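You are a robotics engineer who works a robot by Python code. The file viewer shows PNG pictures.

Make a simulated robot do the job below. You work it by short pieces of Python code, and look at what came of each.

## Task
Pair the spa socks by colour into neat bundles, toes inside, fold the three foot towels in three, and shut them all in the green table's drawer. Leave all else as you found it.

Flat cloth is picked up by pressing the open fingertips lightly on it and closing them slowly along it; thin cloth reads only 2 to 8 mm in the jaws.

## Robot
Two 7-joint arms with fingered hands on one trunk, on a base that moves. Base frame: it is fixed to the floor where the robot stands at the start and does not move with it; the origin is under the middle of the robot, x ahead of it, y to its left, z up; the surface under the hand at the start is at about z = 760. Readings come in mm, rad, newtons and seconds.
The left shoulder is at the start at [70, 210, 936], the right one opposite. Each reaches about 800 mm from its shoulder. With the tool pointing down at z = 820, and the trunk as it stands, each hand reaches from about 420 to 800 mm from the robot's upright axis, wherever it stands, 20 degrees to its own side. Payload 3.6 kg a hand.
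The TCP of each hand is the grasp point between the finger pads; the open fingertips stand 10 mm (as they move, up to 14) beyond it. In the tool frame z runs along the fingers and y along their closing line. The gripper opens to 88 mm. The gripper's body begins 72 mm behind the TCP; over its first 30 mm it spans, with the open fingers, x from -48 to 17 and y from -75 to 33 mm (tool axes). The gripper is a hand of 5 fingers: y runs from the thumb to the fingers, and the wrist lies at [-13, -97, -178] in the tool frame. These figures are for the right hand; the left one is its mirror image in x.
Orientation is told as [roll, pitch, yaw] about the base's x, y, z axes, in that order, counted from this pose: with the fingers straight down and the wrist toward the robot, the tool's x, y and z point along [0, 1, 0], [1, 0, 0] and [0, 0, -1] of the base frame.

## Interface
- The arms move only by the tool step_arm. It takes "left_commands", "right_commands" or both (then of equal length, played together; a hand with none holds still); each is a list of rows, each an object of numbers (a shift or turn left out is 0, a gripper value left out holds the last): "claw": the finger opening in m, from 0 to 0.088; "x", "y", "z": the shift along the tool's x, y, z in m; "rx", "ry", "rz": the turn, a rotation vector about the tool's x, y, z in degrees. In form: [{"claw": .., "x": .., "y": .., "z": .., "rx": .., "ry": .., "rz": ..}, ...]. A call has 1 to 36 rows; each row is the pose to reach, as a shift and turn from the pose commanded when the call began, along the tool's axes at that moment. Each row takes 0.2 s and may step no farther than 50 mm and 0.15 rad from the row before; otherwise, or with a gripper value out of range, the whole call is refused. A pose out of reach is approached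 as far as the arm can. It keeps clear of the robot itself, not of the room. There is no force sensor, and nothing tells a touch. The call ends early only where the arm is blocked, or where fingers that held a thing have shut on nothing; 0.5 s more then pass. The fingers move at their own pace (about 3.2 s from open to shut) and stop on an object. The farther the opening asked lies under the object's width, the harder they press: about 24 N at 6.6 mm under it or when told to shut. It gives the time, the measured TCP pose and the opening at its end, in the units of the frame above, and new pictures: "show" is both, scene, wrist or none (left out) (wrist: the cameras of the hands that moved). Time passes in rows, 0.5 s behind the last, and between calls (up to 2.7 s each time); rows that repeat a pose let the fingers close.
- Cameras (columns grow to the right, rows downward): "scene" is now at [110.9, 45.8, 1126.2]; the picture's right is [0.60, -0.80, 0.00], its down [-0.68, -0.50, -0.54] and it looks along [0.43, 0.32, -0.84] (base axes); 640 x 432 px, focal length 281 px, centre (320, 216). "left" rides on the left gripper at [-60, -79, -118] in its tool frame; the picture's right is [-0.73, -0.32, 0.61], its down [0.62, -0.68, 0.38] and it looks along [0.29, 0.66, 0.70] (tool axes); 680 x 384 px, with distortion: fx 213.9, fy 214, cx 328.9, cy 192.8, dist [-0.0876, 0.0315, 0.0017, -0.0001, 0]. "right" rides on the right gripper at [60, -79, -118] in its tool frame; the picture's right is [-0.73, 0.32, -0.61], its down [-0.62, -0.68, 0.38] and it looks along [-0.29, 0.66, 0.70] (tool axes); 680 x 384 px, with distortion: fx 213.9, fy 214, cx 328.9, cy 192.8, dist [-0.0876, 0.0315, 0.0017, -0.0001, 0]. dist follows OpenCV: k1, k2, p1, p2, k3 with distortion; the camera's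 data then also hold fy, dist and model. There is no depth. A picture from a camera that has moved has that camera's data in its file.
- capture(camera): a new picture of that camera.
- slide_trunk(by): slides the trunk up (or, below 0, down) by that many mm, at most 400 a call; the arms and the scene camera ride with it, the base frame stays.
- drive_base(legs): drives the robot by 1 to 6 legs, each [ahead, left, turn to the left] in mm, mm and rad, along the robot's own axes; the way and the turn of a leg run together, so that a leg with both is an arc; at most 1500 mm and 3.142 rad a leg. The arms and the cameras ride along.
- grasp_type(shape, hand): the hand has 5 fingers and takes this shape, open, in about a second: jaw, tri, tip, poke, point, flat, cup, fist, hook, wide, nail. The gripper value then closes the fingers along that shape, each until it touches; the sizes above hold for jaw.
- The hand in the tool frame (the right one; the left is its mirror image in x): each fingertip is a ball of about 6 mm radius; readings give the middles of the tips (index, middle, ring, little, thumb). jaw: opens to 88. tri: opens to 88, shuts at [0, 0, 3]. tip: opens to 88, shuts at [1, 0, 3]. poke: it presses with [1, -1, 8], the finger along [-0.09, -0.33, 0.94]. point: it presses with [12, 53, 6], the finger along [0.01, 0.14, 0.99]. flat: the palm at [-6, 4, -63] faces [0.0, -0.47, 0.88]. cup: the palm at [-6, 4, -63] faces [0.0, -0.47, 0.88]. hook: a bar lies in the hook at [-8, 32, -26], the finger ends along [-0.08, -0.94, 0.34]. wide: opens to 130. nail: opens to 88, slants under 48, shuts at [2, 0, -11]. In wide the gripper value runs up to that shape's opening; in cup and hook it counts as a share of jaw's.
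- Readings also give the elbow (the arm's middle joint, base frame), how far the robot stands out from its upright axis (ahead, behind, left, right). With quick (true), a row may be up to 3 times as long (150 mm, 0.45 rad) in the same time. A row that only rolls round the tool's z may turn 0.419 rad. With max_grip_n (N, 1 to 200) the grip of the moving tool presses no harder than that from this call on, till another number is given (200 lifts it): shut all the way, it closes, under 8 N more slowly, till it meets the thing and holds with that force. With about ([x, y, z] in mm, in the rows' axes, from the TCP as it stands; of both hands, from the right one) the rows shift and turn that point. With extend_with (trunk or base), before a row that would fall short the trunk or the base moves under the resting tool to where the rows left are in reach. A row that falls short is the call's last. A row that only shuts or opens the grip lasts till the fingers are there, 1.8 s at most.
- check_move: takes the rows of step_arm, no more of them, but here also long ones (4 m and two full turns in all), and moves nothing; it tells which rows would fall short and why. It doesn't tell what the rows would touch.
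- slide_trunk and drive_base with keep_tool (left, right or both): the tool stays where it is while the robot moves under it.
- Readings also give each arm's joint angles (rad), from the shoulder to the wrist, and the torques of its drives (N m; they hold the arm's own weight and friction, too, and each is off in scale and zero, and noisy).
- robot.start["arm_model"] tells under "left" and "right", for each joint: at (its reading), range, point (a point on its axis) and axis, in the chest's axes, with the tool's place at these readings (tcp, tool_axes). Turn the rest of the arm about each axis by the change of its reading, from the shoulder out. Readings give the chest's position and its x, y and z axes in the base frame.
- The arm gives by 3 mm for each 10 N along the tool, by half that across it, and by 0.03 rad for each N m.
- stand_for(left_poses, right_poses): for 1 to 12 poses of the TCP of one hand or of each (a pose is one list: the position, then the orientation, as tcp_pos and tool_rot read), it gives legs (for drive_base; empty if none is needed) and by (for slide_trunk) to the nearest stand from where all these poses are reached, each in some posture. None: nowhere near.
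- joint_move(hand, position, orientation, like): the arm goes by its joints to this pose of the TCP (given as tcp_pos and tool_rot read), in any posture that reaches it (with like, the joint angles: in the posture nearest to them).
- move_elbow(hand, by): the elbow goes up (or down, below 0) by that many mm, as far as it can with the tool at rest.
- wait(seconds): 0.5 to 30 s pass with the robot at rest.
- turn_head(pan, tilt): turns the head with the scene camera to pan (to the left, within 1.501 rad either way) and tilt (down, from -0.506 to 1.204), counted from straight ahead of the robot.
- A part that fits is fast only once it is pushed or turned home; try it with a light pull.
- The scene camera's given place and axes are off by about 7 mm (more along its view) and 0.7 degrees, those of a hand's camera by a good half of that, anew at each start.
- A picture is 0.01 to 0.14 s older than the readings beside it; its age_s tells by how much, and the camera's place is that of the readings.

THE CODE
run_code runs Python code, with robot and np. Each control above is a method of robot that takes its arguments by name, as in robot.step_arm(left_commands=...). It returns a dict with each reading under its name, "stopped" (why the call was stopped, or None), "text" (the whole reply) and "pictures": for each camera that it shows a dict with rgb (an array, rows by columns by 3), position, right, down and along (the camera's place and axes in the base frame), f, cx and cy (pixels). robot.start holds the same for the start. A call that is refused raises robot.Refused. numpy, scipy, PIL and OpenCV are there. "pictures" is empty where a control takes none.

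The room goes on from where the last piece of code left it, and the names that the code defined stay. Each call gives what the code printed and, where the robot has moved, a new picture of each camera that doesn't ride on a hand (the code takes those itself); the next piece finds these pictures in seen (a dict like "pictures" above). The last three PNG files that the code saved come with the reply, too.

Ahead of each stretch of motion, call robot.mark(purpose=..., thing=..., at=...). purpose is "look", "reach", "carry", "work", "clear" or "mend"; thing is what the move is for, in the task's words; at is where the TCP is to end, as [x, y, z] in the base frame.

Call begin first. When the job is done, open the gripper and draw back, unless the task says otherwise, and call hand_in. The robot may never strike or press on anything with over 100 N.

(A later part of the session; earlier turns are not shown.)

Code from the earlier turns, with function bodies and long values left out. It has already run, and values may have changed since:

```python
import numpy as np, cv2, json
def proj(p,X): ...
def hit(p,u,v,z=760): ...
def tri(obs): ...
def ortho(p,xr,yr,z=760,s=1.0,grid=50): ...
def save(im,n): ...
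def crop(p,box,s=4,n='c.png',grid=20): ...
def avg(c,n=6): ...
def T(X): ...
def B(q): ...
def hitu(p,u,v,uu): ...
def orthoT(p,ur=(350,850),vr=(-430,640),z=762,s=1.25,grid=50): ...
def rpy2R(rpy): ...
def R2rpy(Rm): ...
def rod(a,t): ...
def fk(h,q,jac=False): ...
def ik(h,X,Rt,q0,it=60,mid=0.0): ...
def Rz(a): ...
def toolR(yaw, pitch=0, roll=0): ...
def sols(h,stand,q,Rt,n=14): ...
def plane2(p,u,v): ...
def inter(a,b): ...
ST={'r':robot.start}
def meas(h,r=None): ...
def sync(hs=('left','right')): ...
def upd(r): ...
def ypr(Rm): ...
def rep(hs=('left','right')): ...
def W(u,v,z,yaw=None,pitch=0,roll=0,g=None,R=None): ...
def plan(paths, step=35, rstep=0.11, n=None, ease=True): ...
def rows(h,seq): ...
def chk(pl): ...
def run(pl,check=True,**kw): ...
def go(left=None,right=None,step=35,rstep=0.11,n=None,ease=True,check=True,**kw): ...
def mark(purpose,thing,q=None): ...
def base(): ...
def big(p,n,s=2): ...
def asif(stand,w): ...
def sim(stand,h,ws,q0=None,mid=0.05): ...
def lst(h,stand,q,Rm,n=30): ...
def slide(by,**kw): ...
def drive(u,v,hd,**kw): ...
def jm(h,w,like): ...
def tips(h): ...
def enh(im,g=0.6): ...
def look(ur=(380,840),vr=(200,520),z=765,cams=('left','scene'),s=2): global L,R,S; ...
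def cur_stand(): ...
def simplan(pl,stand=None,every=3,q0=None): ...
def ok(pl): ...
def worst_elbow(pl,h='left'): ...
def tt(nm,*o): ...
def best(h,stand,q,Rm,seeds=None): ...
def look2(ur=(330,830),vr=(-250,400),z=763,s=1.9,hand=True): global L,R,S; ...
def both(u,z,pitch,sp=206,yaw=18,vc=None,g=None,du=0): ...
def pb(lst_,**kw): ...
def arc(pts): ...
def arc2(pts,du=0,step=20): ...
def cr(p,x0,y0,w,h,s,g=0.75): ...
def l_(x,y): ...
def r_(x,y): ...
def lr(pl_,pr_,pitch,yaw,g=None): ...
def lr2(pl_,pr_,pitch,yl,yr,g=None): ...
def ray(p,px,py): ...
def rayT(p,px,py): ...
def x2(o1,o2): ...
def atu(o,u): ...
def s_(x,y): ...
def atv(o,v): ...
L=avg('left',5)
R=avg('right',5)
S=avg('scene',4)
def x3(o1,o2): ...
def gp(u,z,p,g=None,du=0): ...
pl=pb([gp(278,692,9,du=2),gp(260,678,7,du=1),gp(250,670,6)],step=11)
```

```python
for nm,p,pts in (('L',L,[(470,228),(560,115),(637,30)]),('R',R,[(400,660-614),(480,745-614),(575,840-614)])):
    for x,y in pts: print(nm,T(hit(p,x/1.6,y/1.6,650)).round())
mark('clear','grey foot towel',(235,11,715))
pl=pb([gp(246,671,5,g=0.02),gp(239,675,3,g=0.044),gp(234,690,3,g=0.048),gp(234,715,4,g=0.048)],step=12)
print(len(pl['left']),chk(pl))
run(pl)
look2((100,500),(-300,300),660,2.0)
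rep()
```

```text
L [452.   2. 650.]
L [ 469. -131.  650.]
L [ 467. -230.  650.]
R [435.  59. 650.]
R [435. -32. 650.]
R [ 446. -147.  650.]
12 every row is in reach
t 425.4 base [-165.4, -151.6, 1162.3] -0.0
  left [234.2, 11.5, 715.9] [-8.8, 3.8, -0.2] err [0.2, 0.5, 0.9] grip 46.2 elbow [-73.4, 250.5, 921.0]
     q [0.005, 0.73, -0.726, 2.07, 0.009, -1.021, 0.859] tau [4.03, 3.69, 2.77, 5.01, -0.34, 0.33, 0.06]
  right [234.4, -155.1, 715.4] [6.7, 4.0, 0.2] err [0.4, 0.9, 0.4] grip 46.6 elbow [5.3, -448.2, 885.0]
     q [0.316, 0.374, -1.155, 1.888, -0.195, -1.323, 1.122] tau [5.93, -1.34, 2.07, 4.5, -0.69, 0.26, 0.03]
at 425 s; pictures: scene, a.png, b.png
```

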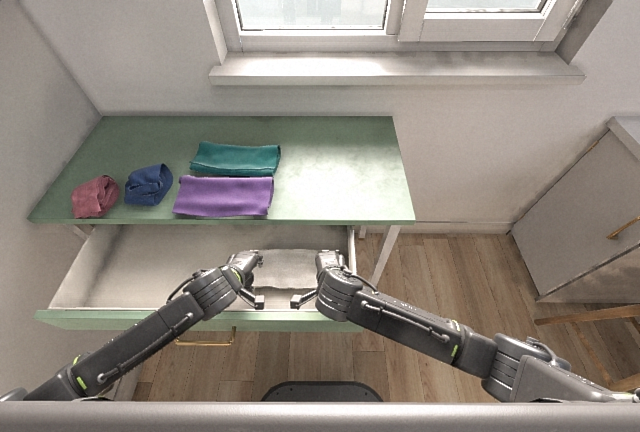

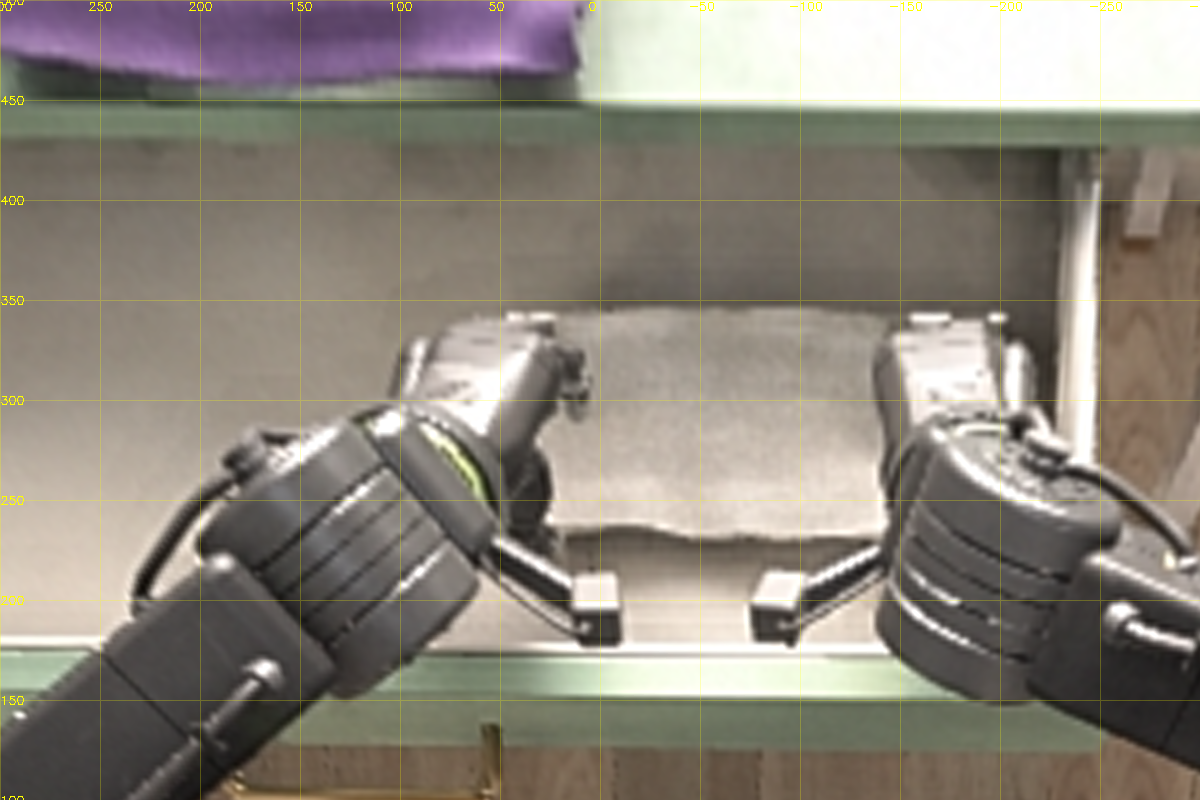

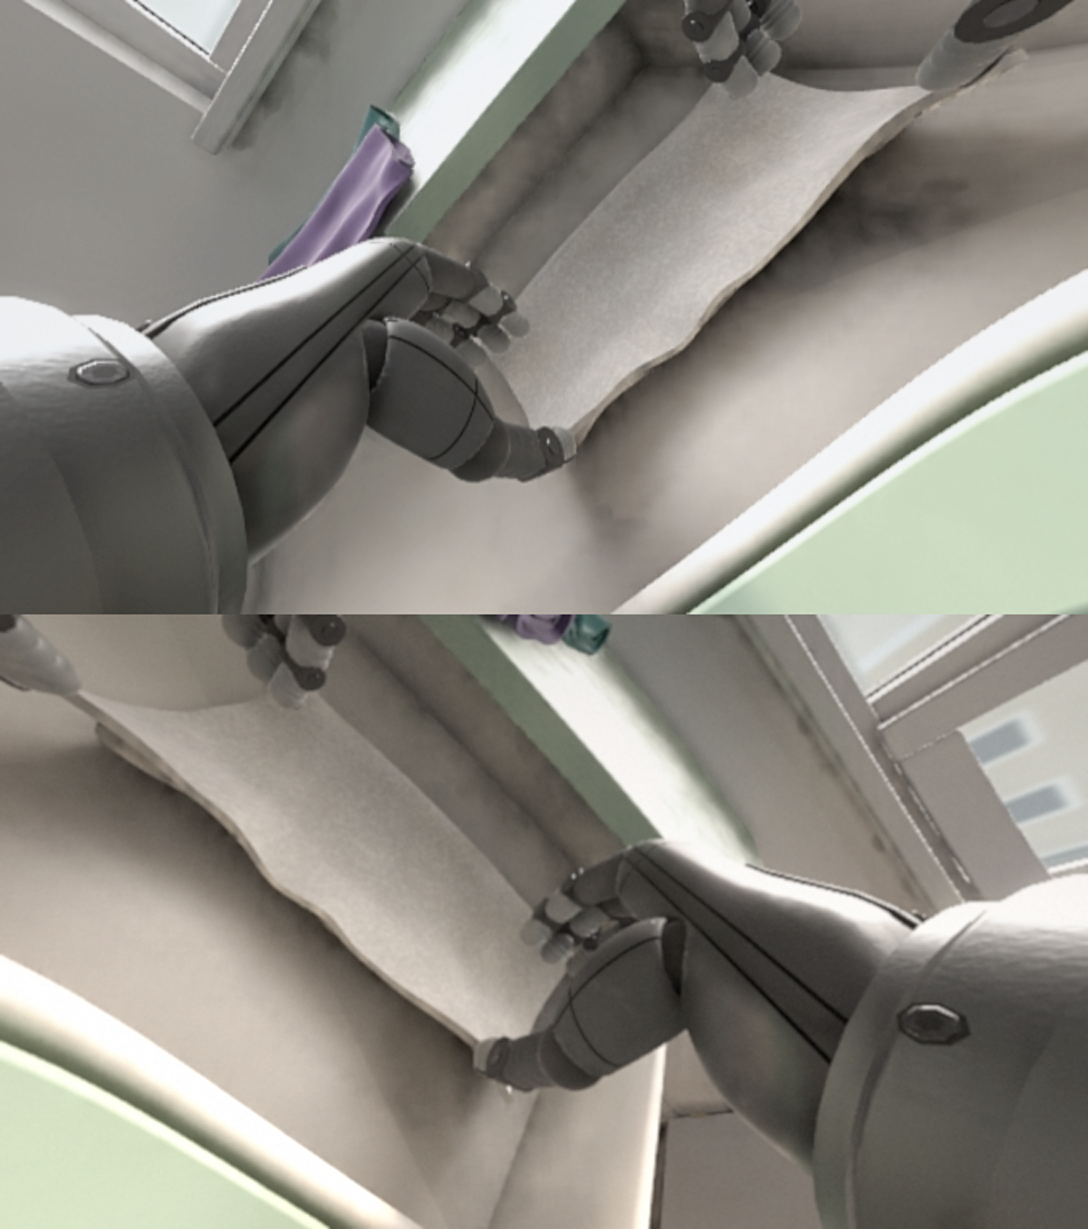

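```python
print(cur_stand())
for h in ('left','right'): print([ (j['range']) for j in robot.start['arm_model'][h]['joints']] if 'joints' in robot.start['arm_model'][h] else robot.start['arm_model'][h])
for nm,p,pts in (('L',L,[(490,258),(570,170),(640,68)]),('R',R,[(440,725-614),(500,790-614),(560,860-614)])):
    for x,y in pts: print(nm,T(hit(p,x/1.6,y/1.6,650)).round())
save(orthoT(S,(340,720),(-80,560),s=1.8,z=770),'a.png')
```

```text
(np.float64(-165.4), np.float64(-151.6), np.float64(-0.0005615801595420466), 226.29999999999995)
{'at': [-1.02084, 0.93235, 1.41965, 2.34485, 1.45072, -1.36799, 0.14312], 'range': [[-1.15192, 2.96706], [-0.40143, 2.56563], [-2.56563, 2.56563], [0.03491, 2.51327], [-2.86234, 2.86234], [-1.41372, 1.41372], [-3.00197, 3.00197]], 'point': [[68.8, 140.9, 0.5], [68.8, 208.8, 0.6], [22.1, 282.8, -28.0], [-65.0, 472.5, -86.4], [23.2, 488.1, -47.5], [200.4, 460.2, 36.3], [233.6, 460.3, -7.6]], 'axis': [[0.0, -1.0, -0.0016], [0.5237, 0.0013, -0.8519], [0.5077, -0.8035, 0.3108], [0.4147, -0.0884, -0.9057], [-0.8949, 0.1408, -0.4235], [-0.1141, -0.9896, -0.0879], [-0.6028, -0.0014, 0.7979]], 'slides': [False, False, False, False, False, False, False], 'tcp': [297.5, 447.9, -141.4], 'tool_axes': [[0.0002, 1.0, 0.0019], [1.0, -0.0002, 0.0012], [0.0012, 0.0019, -1.0]]}
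{'at': [2.54993, 0.2145, -1.99945, 1.7202, -1.27845, 1.18752, -1.76348], 'range': [[-1.15192, 2.96706], [-0.40143, 2.56563], [-2.56563, 2.56563], [0.03491, 2.51327], [-2.86234, 2.86234], [-1.41372, 1.41372], [-3.00197, 3.00197]], 'point': [[68.8, -143.8, 0.0], [68.8, -211.7, -0.1], [118.8, -231.5, 74.6], [248.8, -251.6, 246.8], [300.6, -169.0, 252.2], [373.3, 11.4, 214.8], [406.5, 11.5, 170.9]], 'axis': [[0.0, -1.0, -0.0016], [0.8308, 0.0009, -0.5566], [0.5439, -0.2142, 0.8114], [-0.7064, 0.4052, 0.5804], [0.3671, 0.9108, -0.189], [-0.7831, 0.1929, -0.5912], [0.6029, 0.002, -0.7978]], 'slides': [False, False, False, False, False, False, False], 'tcp': [470.4, 24.4, 37.1], 'tool_axes': [[-0.0001, 1.0, 0.0025], [1.0, 0.0001, 0.0013], [0.0013, 0.0025, -1.0]]}
L [432.  14. 650.]
L [ 430. -101.  650.]
L [ 462. -224.  650.]
R [457.  19. 650.]
R [455. -65. 650.]
R [ 447. -157.  650.]
at 425 s; pictures: a.png
```

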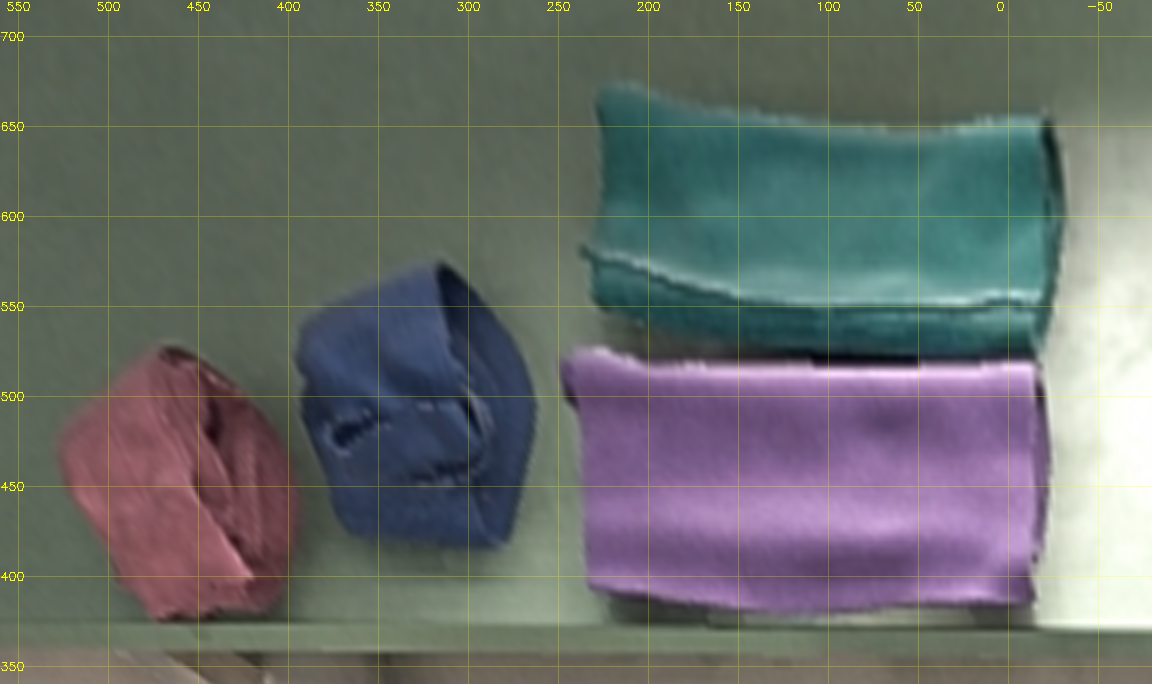

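```python
a=orthoT(L,(300,560),(-300,150),s=2.2,z=650);b=orthoT(R,(300,560),(-300,150),s=2.2,z=650)
save(enh(np.vstack([a,b]),0.6),'a.png')
for st in [(-135,65,0,226),(-150,65,0,226)]:
    print(st)
    for h,sg in (('left',1),('right',-1)):
        ws=[W(412,109+sg*86,772,-8*sg,8),W(412,109+sg*86,774,-8*sg,24),W(340,185+sg*86,750,-8*sg,17),W(250,185+sg*86,670,-8*sg,6),W(340,185+sg*86,668,-8*sg,12),
            W(555,106+sg*82,772,-8*sg,8),W(555,106+sg*82,880,-8*sg,24),W(215,185+sg*82,670,-8*sg,-3),W(203,185+sg*82,715,-8*sg,-3)]
        sim(st,h,ws)
```

```text
(-135, 65, 0, 226)
    left [412.0, 195.0, 772.0] err 0.0 elbow [70.0, 413.0, 924.0] wrist [294.0, 224.0, 935.0] [0.44, 0.53, -0.78, 1.74, 0.19, -1.06, 0.73]
    left [412.0, 195.0, 774.0] err 0.0 elbow [27.0, 414.0, 904.0] wrist [254.0, 230.0, 897.0] [0.26, 0.53, -0.72, 1.79, -0.17, -0.8, 0.89]
    left [340.0, 271.0, 750.0] err 0.0 elbow [-28.0, 482.0, 939.0] wrist [198.0, 304.0, 892.0] [0.06, 0.8, -0.65, 1.97, -0.04, -0.77, 0.92]
    left [250.0, 271.0, 670.0] err 0.0 elbow [-70.0, 481.0, 934.0] wrist [138.0, 300.0, 837.0] [-0.12, 0.8, -0.69, 1.94, -0.1, -0.77, 0.96]
    left [340.0, 271.0, 668.0] err 0.0 elbow [-22.0, 452.0, 915.0] wrist [211.0, 302.0, 822.0] [0.09, 0.68, -0.7, 1.69, -0.05, -0.64, 0.87]
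    left [555.0, 188.0, 772.0] err 0.0 elbow [172.0, 334.0, 977.0] wrist [437.0, 217.0, 935.0] [0.85, 0.27, -0.88, 0.98, 0.42, -0.77, 0.51]
    left [555.0, 188.0, 880.0] err 0.0 elbow [153.0, 381.0, 974.0] wrist [398.0, 223.0, 1003.0] [0.79, 0.42, -0.82, 1.41, 0.2, -0.83, 0.7]
    left [215.0, 267.0, 670.0] err 0.0 elbow [-49.0, 500.0, 954.0] wrist [130.0, 292.0, 853.0] [-0.01, 0.89, -0.86, 2.02, 0.04, -0.92, 1.01]
    left [203.0, 267.0, 715.0] err 0.0 elbow [-51.0, 518.0, 975.0] wrist [118.0, 292.0, 898.0] [-0.02, 0.98, -0.83, 2.2, 0.08, -1.03, 1.04]
    right [412.0, 23.0, 772.0] err 0.0 elbow [111.0, -234.0, 925.0] wrist [294.0, -6.0, 935.0] [0.59, 0.37, -1.0, 1.65, 0.09, -1.15, 0.91]
    right [412.0, 23.0, 774.0] err 0.0 elbow [68.0, -237.0, 900.0] wrist [254.0, -12.0, 897.0] [0.41, 0.38, -0.95, 1.71, -0.31, -0.96, 1.05]
    right [340.0, 99.0, 750.0] err 0.0 elbow [38.0, -178.0, 874.0] wrist [198.0, 66.0, 892.0] [0.29, 0.18, -1.0, 1.72, -0.41, -1.14, 1.0]
    right [250.0, 99.0, 670.0] err 0.0 elbow [-20.0, -175.0, 858.0] wrist [138.0, 71.0, 837.0] [0.1, 0.17, -1.01, 1.69, -0.44, -1.14, 1.01]
    right [340.0, 99.0, 668.0] err 0.0 elbow [24.0, -152.0, 867.0] wrist [211.0, 68.0, 822.0] [0.24, 0.09, -0.93, 1.44, -0.44, -0.94, 1.0]
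    right [555.0, 24.0, 772.0] err 0.0 elbow [179.0, -137.0, 976.0] wrist [437.0, -5.0, 935.0] [0.85, 0.04, -0.79, 0.84, 0.2, -0.8, 0.55]
    right [555.0, 24.0, 880.0] err 0.0 elbow [164.0, -183.0, 961.0] wrist [398.0, -11.0, 1003.0] [0.78, 0.18, -0.78, 1.32, 0.02, -0.91, 0.71]
    right [215.0, 103.0, 670.0] err 0.0 elbow [-18.0, -174.0, 859.0] wrist [130.0, 78.0, 853.0] [0.11, 0.17, -1.04, 1.74, -0.3, -1.29, 0.97]
    right [203.0, 103.0, 715.0] err 0.0 elbow [-65.0, -146.0, 854.0] wrist [118.0, 78.0, 898.0] [-0.06, 0.07, -0.88, 1.91, -0.4, -1.38, 0.73]
(-150, 65, 0, 226)
    left [412.0, 195.0, 772.0] err 0.0 elbow [66.0, 407.0, 926.0] wrist [294.0, 224.0, 935.0] [0.48, 0.51, -0.79, 1.68, 0.21, -1.04, 0.71]
    left [412.0, 195.0, 774.0] err 0.0 elbow [23.0, 409.0, 906.0] wrist [254.0, 230.0, 897.0] [0.3, 0.51, -0.73, 1.74, -0.15, -0.78, 0.87]
    left [340.0, 271.0, 750.0] err 0.0 elbow [-32.0, 478.0, 937.0] wrist [198.0, 304.0, 892.0] [0.11, 0.78, -0.66, 1.92, -0.01, -0.76, 0.9]
    left [250.0, 271.0, 670.0] err 0.0 elbow [-74.0, 478.0, 932.0] wrist [138.0, 300.0, 837.0] [-0.07, 0.78, -0.7, 1.91, -0.06, -0.77, 0.93]
    left [340.0, 271.0, 668.0] err 0.0 elbow [-25.0, 448.0, 914.0] wrist [211.0, 302.0, 822.0] [0.13, 0.66, -0.71, 1.64, -0.02, -0.63, 0.85]
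    left [555.0, 188.0, 772.0] err 0.0 elbow [168.0, 320.0, 988.0] wrist [437.0, 217.0, 935.0] [0.9, 0.22, -0.88, 0.85, 0.46, -0.72, 0.45]
    left [555.0, 188.0, 880.0] err 0.0 elbow [147.0, 372.0, 980.0] wrist [398.0, 223.0, 1003.0] [0.83, 0.39, -0.83, 1.33, 0.23, -0.8, 0.68]
    left [215.0, 267.0, 670.0] err 0.0 elbow [-54.0, 496.0, 951.0] wrist [130.0, 292.0, 853.0] [0.04, 0.88, -0.86, 1.99, 0.08, -0.92, 0.98]
    left [203.0, 267.0, 715.0] err 0.0 elbow [-56.0, 515.0, 972.0] wrist [118.0, 292.0, 898.0] [0.03, 0.97, -0.84, 2.17, 0.12, -1.03, 1.01]
    right [412.0, 23.0, 772.0] err 0.0 elbow [104.0, -228.0, 929.0] wrist [294.0, -6.0, 935.0] [0.62, 0.35, -1.0, 1.59, 0.11, -1.13, 0.9]
    right [412.0, 23.0, 774.0] err 0.0 elbow [62.0, -232.0, 903.0] wrist [254.0, -12.0, 897.0] [0.45, 0.36, -0.95, 1.65, -0.29, -0.93, 1.04]
    right [340.0, 99.0, 750.0] err 0.0 elbow [33.0, -175.0, 877.0] wrist [198.0, 66.0, 892.0] [0.33, 0.17, -0.99, 1.68, -0.38, -1.12, 0.99]
    right [250.0, 99.0, 670.0] err 0.0 elbow [-23.0, -173.0, 860.0] wrist [138.0, 71.0, 837.0] [0.14, 0.17, -1.01, 1.65, -0.41, -1.13, 1.0]
    right [340.0, 99.0, 668.0] err 0.0 elbow [21.0, -148.0, 871.0] wrist [211.0, 68.0, 822.0] [0.28, 0.08, -0.92, 1.39, -0.42, -0.92, 1.0]
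    right [555.0, 24.0, 772.0] err 0.0 elbow [175.0, -122.0, 992.0] wrist [437.0, -5.0, 935.0] [0.92, -0.01, -0.78, 0.68, 0.24, -0.73, 0.51]
    right [555.0, 24.0, 880.0] err 0.0 elbow [158.0, -175.0, 969.0] wrist [398.0, -11.0, 1003.0] [0.82, 0.16, -0.78, 1.23, 0.04, -0.86, 0.7]
    right [215.0, 103.0, 670.0] err 0.0 elbow [-22.0, -172.0, 860.0] wrist [130.0, 78.0, 853.0] [0.14, 0.16, -1.03, 1.71, -0.27, -1.28, 0.96]
    right [203.0, 103.0, 715.0] err 0.0 elbow [-63.0, -147.0, 854.0] wrist [118.0, 78.0, 898.0] [-0.0, 0.08, -0.88, 1.88, -0.36, -1.38, 0.75]
at 425 s; pictures: a.png
```

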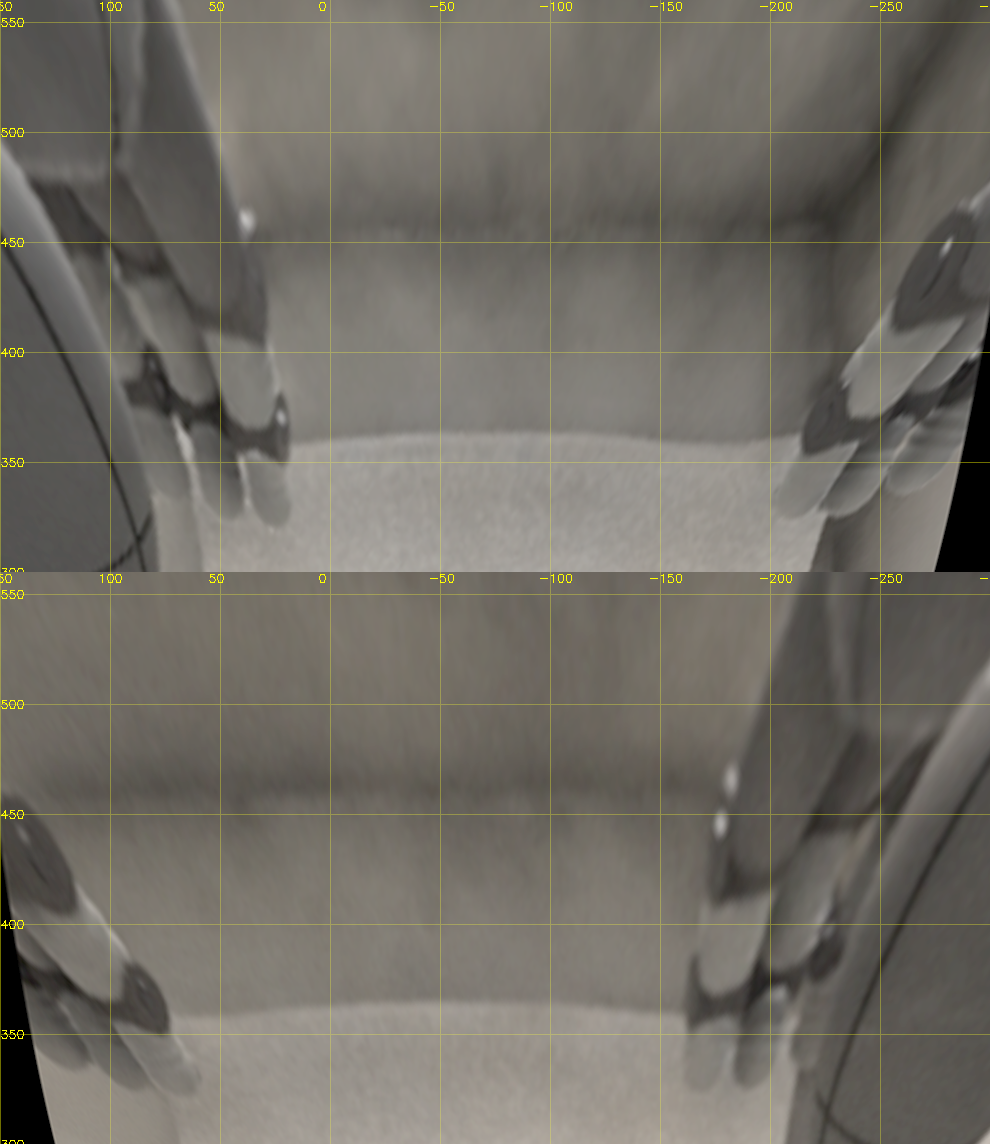

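```python
mark('reach','purple foot towel',(385,195,830))
pl=pb([lr2((255,8,790),(255,-165,790),6,-8,8,0.052),lr2((310,-5,828),(310,-178,828),8,-8,8,0.056),lr2((360,-19,830),(360,-191,830),8,-8,8,0.056)],step=35)
print(len(pl['left']),chk(pl))
run(pl)
r=drive(-140,62,0);print(r.get('stopped'))
look2((150,650),(-120,480),770,2.0)
rep()
```

```text
8 every row is in reach
None
t 429.6 base [-141.5, 61.0, 1161.7] -0.3
  left [387.1, 192.4, 831.0] [-8.1, 8.0, -0.1] err [0.0, 0.0, 0.0] grip 54.8 elbow [62.3, 417.7, 925.0]
     q [0.424, 0.559, -0.688, 1.969, 0.237, -1.267, 0.689] tau [8.03, 2.65, 3.88, 4.53, -0.29, 0.48, 0.05]
  right [387.0, 19.8, 831.2] [7.7, 8.1, 0.1] err [0.0, 0.0, 0.0] grip 55.1 elbow [37.6, -146.5, 874.0]
     q [0.279, 0.033, -0.49, 1.869, -0.115, -1.36, 0.372] tau [7.54, -3.09, 0.49, 4.84, -0.38, 0.48, 0.01]
at 430 s; pictures: scene, a.png, b.png
```

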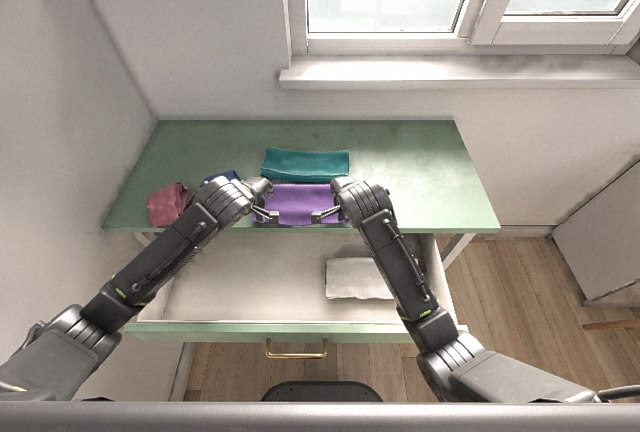

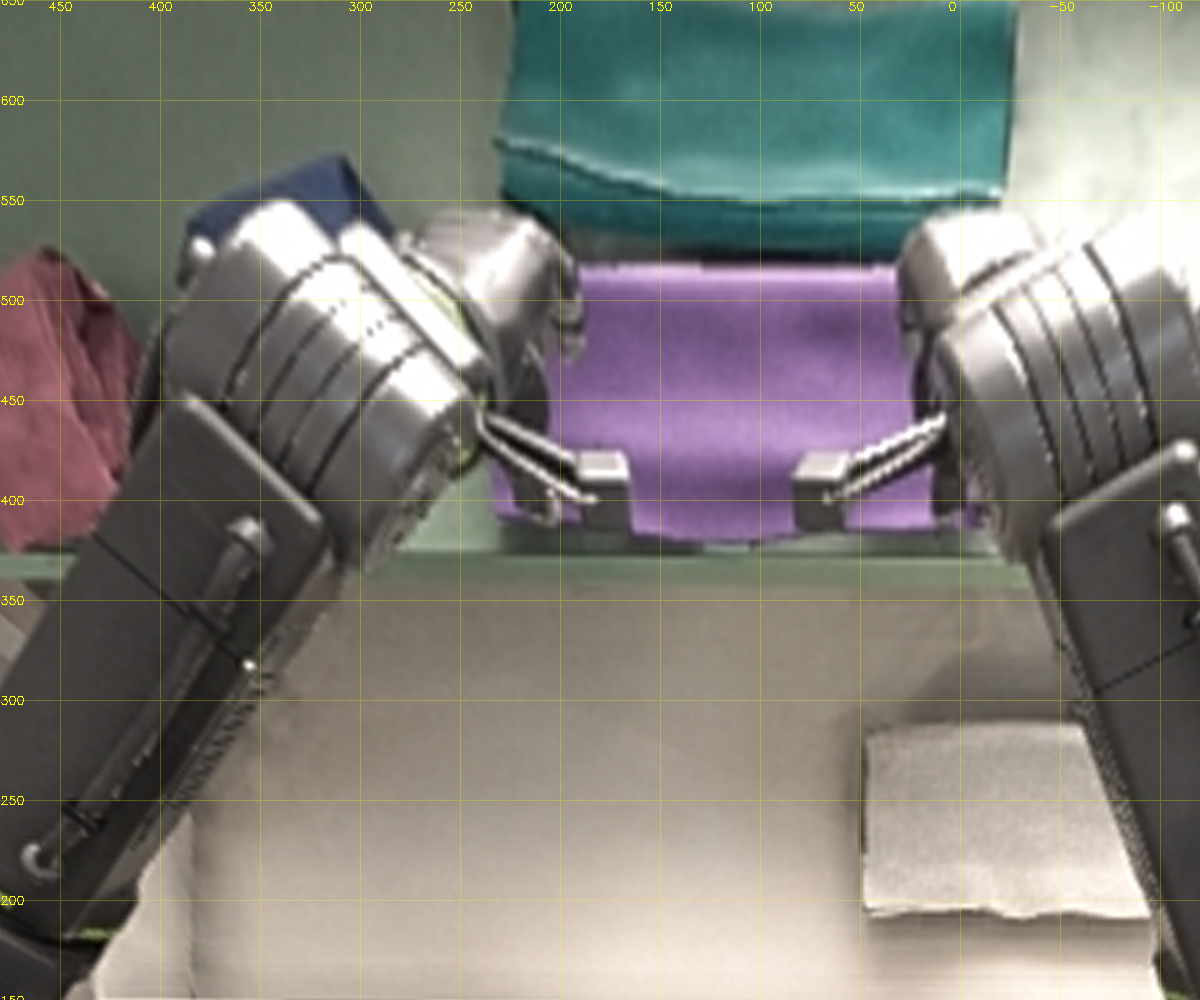

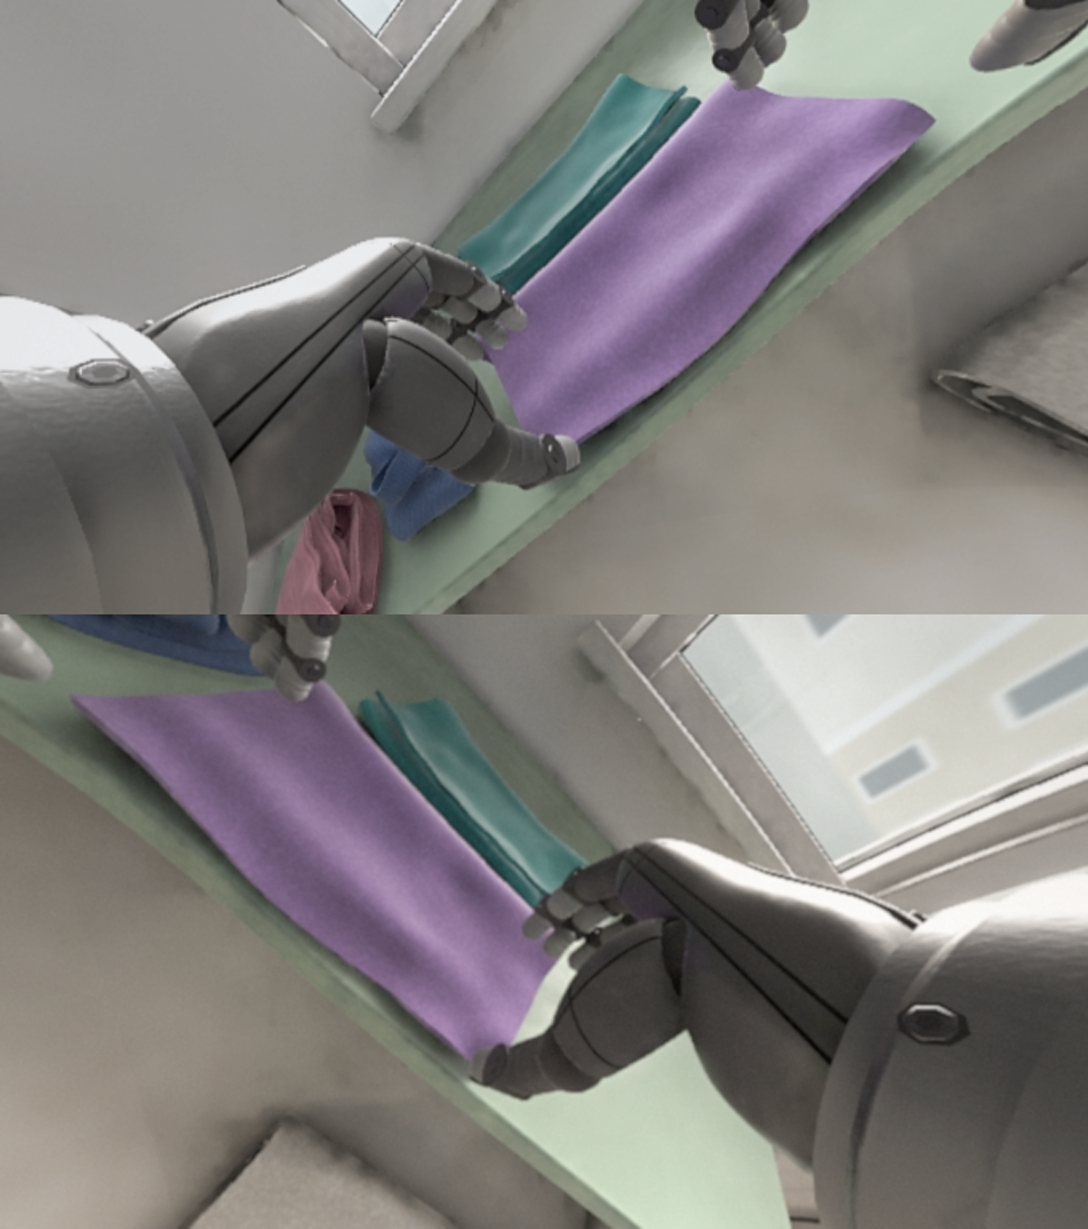

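```python
a=orthoT(L,(340,560),(-60,280),s=2.6,z=772,grid=20);b=orthoT(R,(340,560),(-60,280),s=2.6,z=772,grid=20)
save(enh(np.vstack([a,b]),0.7),'a.png')
tt('purple left hem corner',r_(72,700),s_(0,0)) if False else None
for z in (762,772,782):
    print(z,T(hit(R,72/1.6,(700-614)/1.6,z)).round(),T(hit(L,935/1.6,120/1.6,z)).round(),T(hit(L,700/1.6,358/1.6,z)).round(),T(hit(R,300/1.6,(918-614)/1.6,z)).round())
print(T(hit(L,935/1.6,378/1.6,657)).round(),T(hit(L,1088/1.6,450/1.6,652)).round())
```

```text
762 [389. 252. 762.] [386. -23. 762.] [375. 133. 762.] [381. 116. 762.]
772 [383. 242. 772.] [380. -13. 772.] [370. 134. 772.] [375. 114. 772.]
782 [377. 231. 782.] [374.  -4. 782.] [365. 135. 782.] [370. 111. 782.]
[328.  46. 657.] [286.  45. 652.]
at 430 s; pictures: a.png
```

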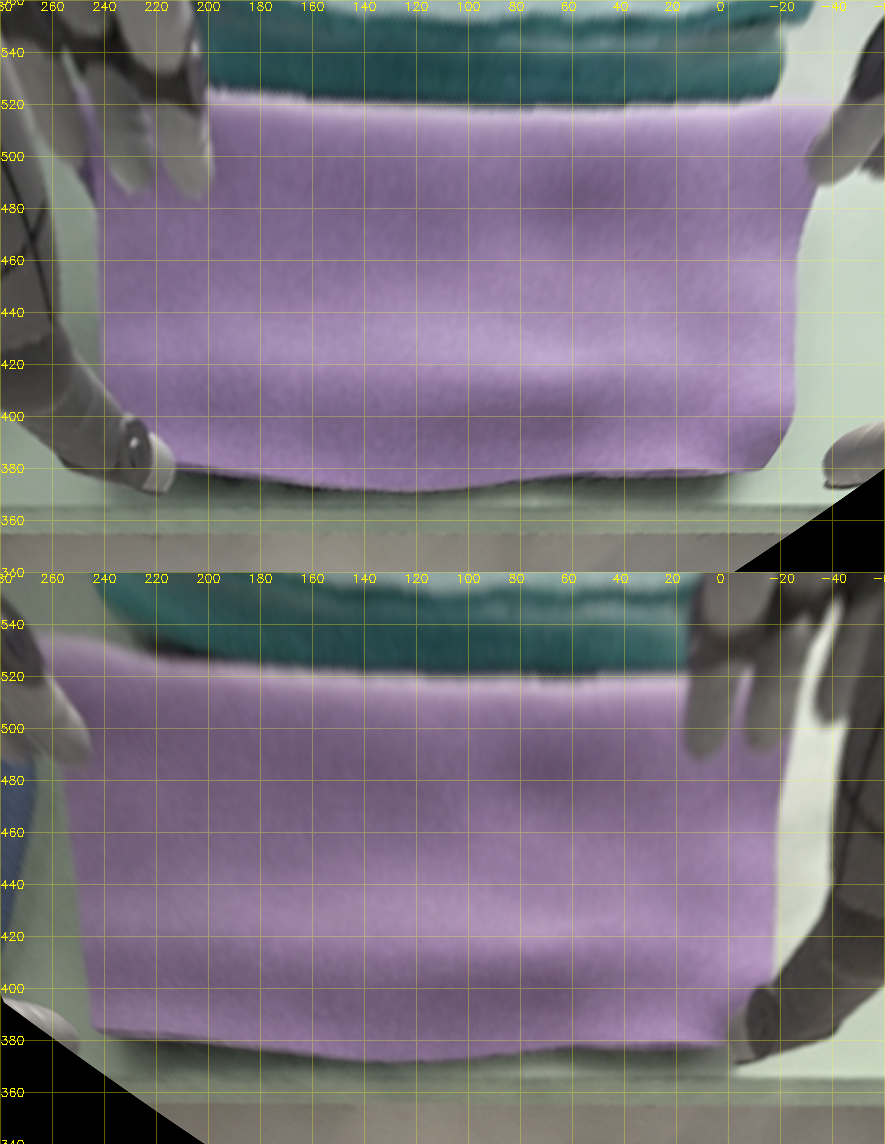

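```python
def pp(u,z,p,g=None,dv=0,du=0): return lr2((u+du,197+dv,z),(u-du,25+dv,z),p,-8,8,g)
mark('reach','purple foot towel',(417,197,774))
pl=pb([pp(398,795,8,0.056,du=1),pp(403,773,8,0.056,du=1)],step=14)
print(len(pl['left']),chk(pl));run(pl)
pl=pb([pp(412,773,14,0.03,du=1),pp(417,774,24,0.002,du=1)],n=12,ease=False)
print(len(pl['left']),chk(pl));run(pl)
look2((250,650),(-120,380),770,2.2)
rep()
```

```text
7 every row is in reach
12 every row is in reach
t 435.5 base [-141.5, 61.0, 1161.8] -0.3
  left [418.1, 195.5, 775.3] [-8.4, 24.4, -0.0] err [0.1, -1.5, 1.3] grip 7.0 elbow [25.3, 399.9, 899.0]
     q [0.262, 0.492, -0.66, 1.747, -0.134, -0.766, 0.801] tau [6.03, 3.05, 2.85, 3.19, -0.16, 0.07, 0.04]
  right [404.8, 25.7, 781.6] [7.7, 22.1, 0.2] err [-11.2, 0.7, 7.6] grip 39.2 elbow [33.8, -197.6, 876.0]
     q [0.283, 0.218, -0.716, 1.707, -0.288, -0.942, 0.761] tau [10.99, 4.4, 5.94, 0.19, -3.01, 1.6, -0.23]
at 436 s; pictures: scene, a.png, b.png
```

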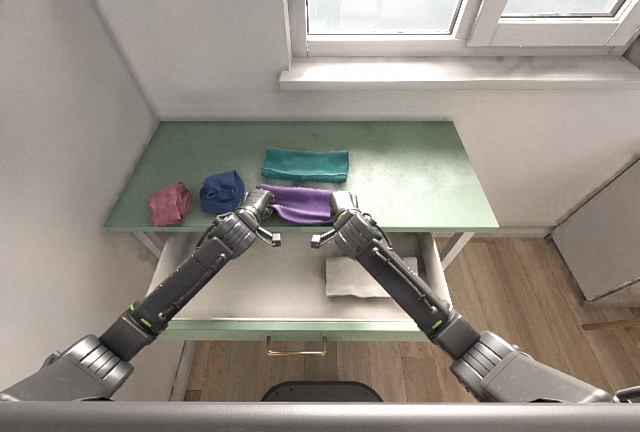

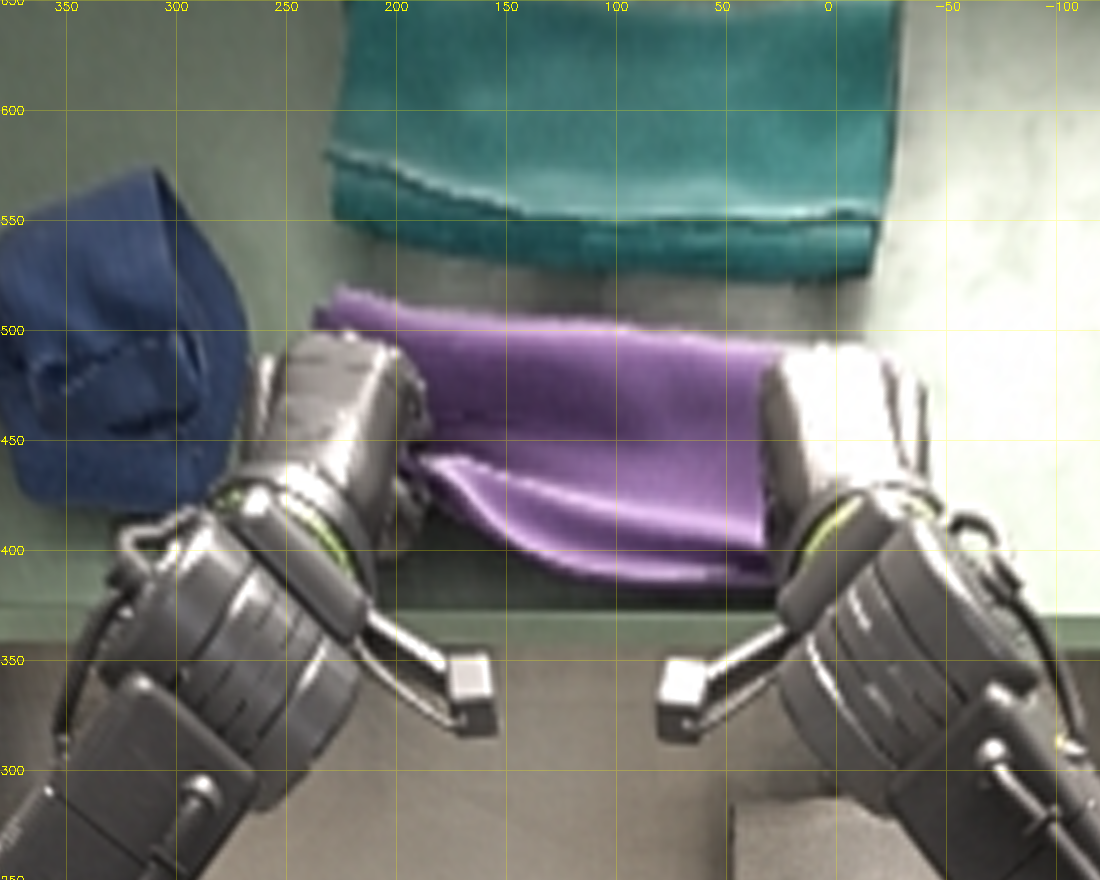

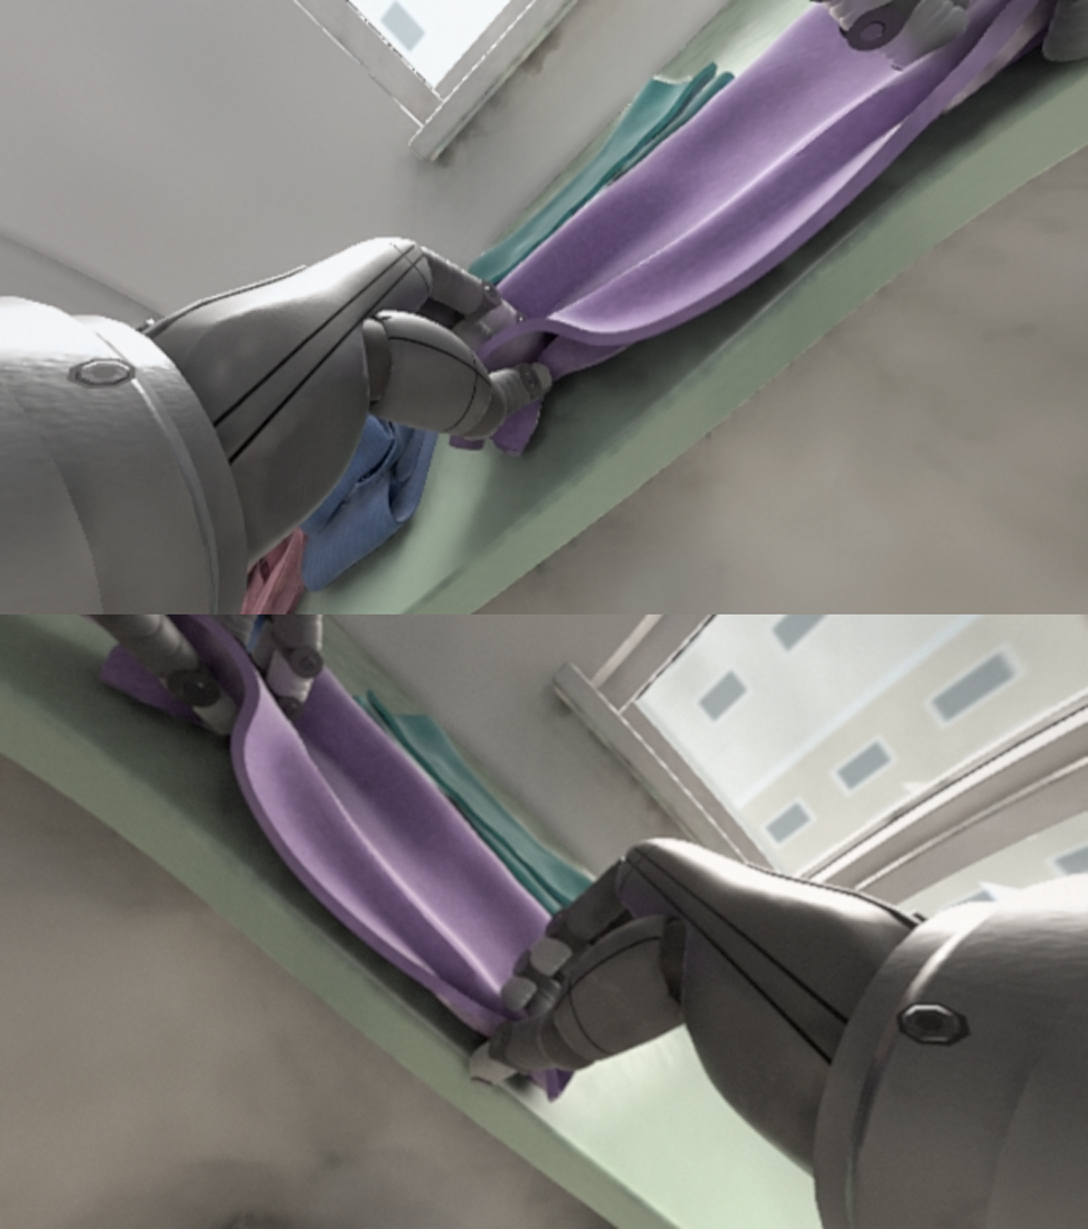

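```python
print(tips('right'));print(tips('left'))
print(ST['r']['text'][:2500])
save(cr(R,230,180,200,140,5),'a.png')
```

```text
[[400.   29.2 780.7]
 [406.6  16.3 781.6]
 [408.8   3.9 782.5]
 [407.6  -9.9 791.1]
 [374.1  19.7 764.3]]
[[430.3 190.4 775.9]
 [430.9 202.4 777.5]
 [426.8 217.8 777.9]
 [425.4 229.9 787.5]
 [416.  194.2 775. ]]
t: 435.5
left_tcp_pos: [319.1, 333.5, 775.3]
left_tool_rot: [0.0, -0.426, 0.223]
left_grip_width: 7.0
left_shape: jaw
left_fingertips: [[-3.3, 11.9, 4.7], [8.7, 11.5, 2.8], [23.3, 5.9, -0.2], [35.1, 7.0, -10.2], [-1.6, -1.8, -0.5]]
left_joint angles: [0.262, 0.492, -0.66, 1.747, -0.134, -0.766, 0.801]
left_joint torques: [6.03, 3.05, 2.85, 3.19, -0.16, 0.07, 0.04]
left_elbow: [-121.0, 382.0, 899.0]
right_tcp_pos: [368.1, 170.3, 781.6]
right_tool_rot: [0.003, -0.386, 0.504]
right_grip_width: 39.2
right_shape: jaw
right_fingertips: [[4.2, -4.3, -0.8], [-9.5, 0.5, 0.2], [-22.1, 1.4, -0.5], [-35.6, 1.8, -9.6], [-1.8, -35.4, 4.3]]
right_joint angles: [0.283, 0.218, -0.716, 1.707, -0.288, -0.942, 0.761]
right_joint torques: [10.99, 4.4, 5.94, 0.19, -3.01, 1.6, -0.23]
right_elbow: [103.0, -172.0, 876.0]
left joints allow a turn about the tool's z of: [0.873, -1.222]
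right joints allow a turn about the tool's z of: [0.698, -1.222]
trunk travel left (down, up): [-698.0, 242.0]
robot x, y, heading: [-154.0, 5.7, 0.364]
stands out: [590.0, 270.0, 420.0, 330.0]
chest position: [-158.5, 4.9, 1161.8]
chest axes: [[0.9341, 0.357, 0.0047], [-0.357, 0.9341, -0.0003], [-0.0045, -0.0014, 1.0]]
head pan, tilt: [-0.002, 0.949]
at 436 s; pictures: a.png
```

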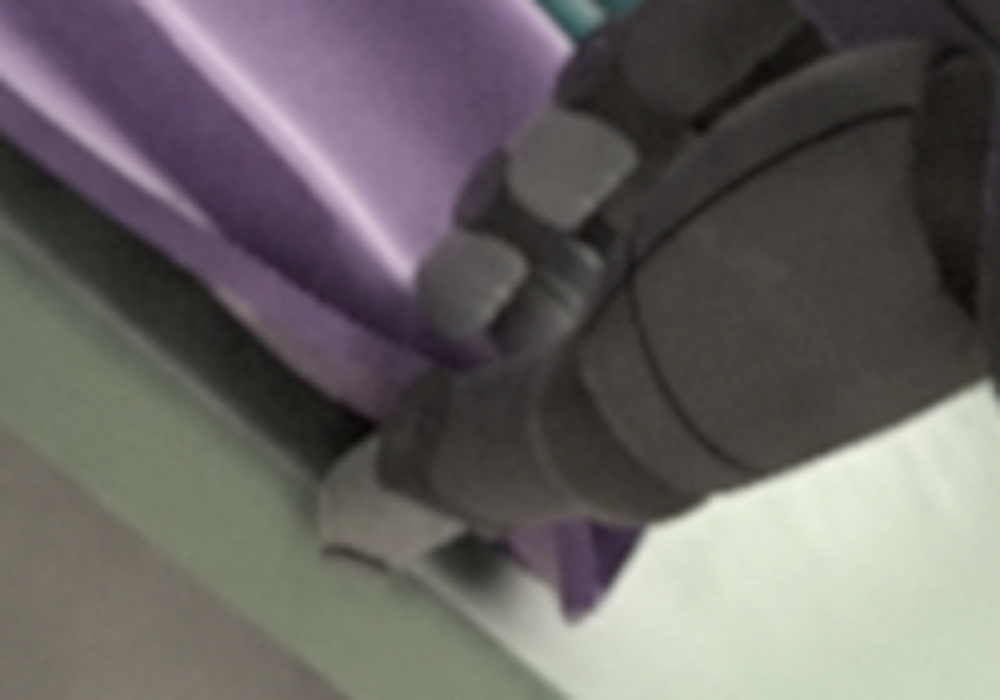

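```python
mark('mend','purple foot towel',(403,25,776))
pl=plan({'right':[W(404,25,787,8,22,g=0.026),W(403,25,785,8,15,g=0.044),W(403,25,778,8,8,g=0.046)]},n=9,ease=False)
print(chk(pl));run(pl)
look2((250,650),(-120,380),770,2.2)
rep();print(tips('right'))
```

```text
every row is in reach
t 439.4 base [-141.6, 61.0, 1161.6] -0.3
  left [421.9, 195.4, 774.1] [-8.4, 24.3, -0.0] err [3.9, -1.6, 0.1] grip 6.7 elbow [24.8, 401.2, 899.0]
     q [0.26, 0.496, -0.658, 1.756, -0.134, -0.77, 0.801] tau [4.63, 3.06, 1.59, 1.96, 0.2, -0.37, 0.0]
  right [403.2, 24.3, 777.7] [7.9, 8.0, -0.1] err [0.2, -0.7, -0.3] grip 46.2 elbow [68.4, -197.1, 892.0]
     q [0.412, 0.218, -0.742, 1.677, -0.026, -1.192, 0.665] tau [8.66, -1.85, 1.85, 4.11, -0.56, 0.49, 0.02]
[[432.1  33.4 778.2]
 [432.9  18.7 778.4]
 [434.6   5.4 782. ]
 [436.6  -7.1 791.6]
 [374.   19.4 770.9]]
at 439 s; pictures: scene, a.png, b.png
```

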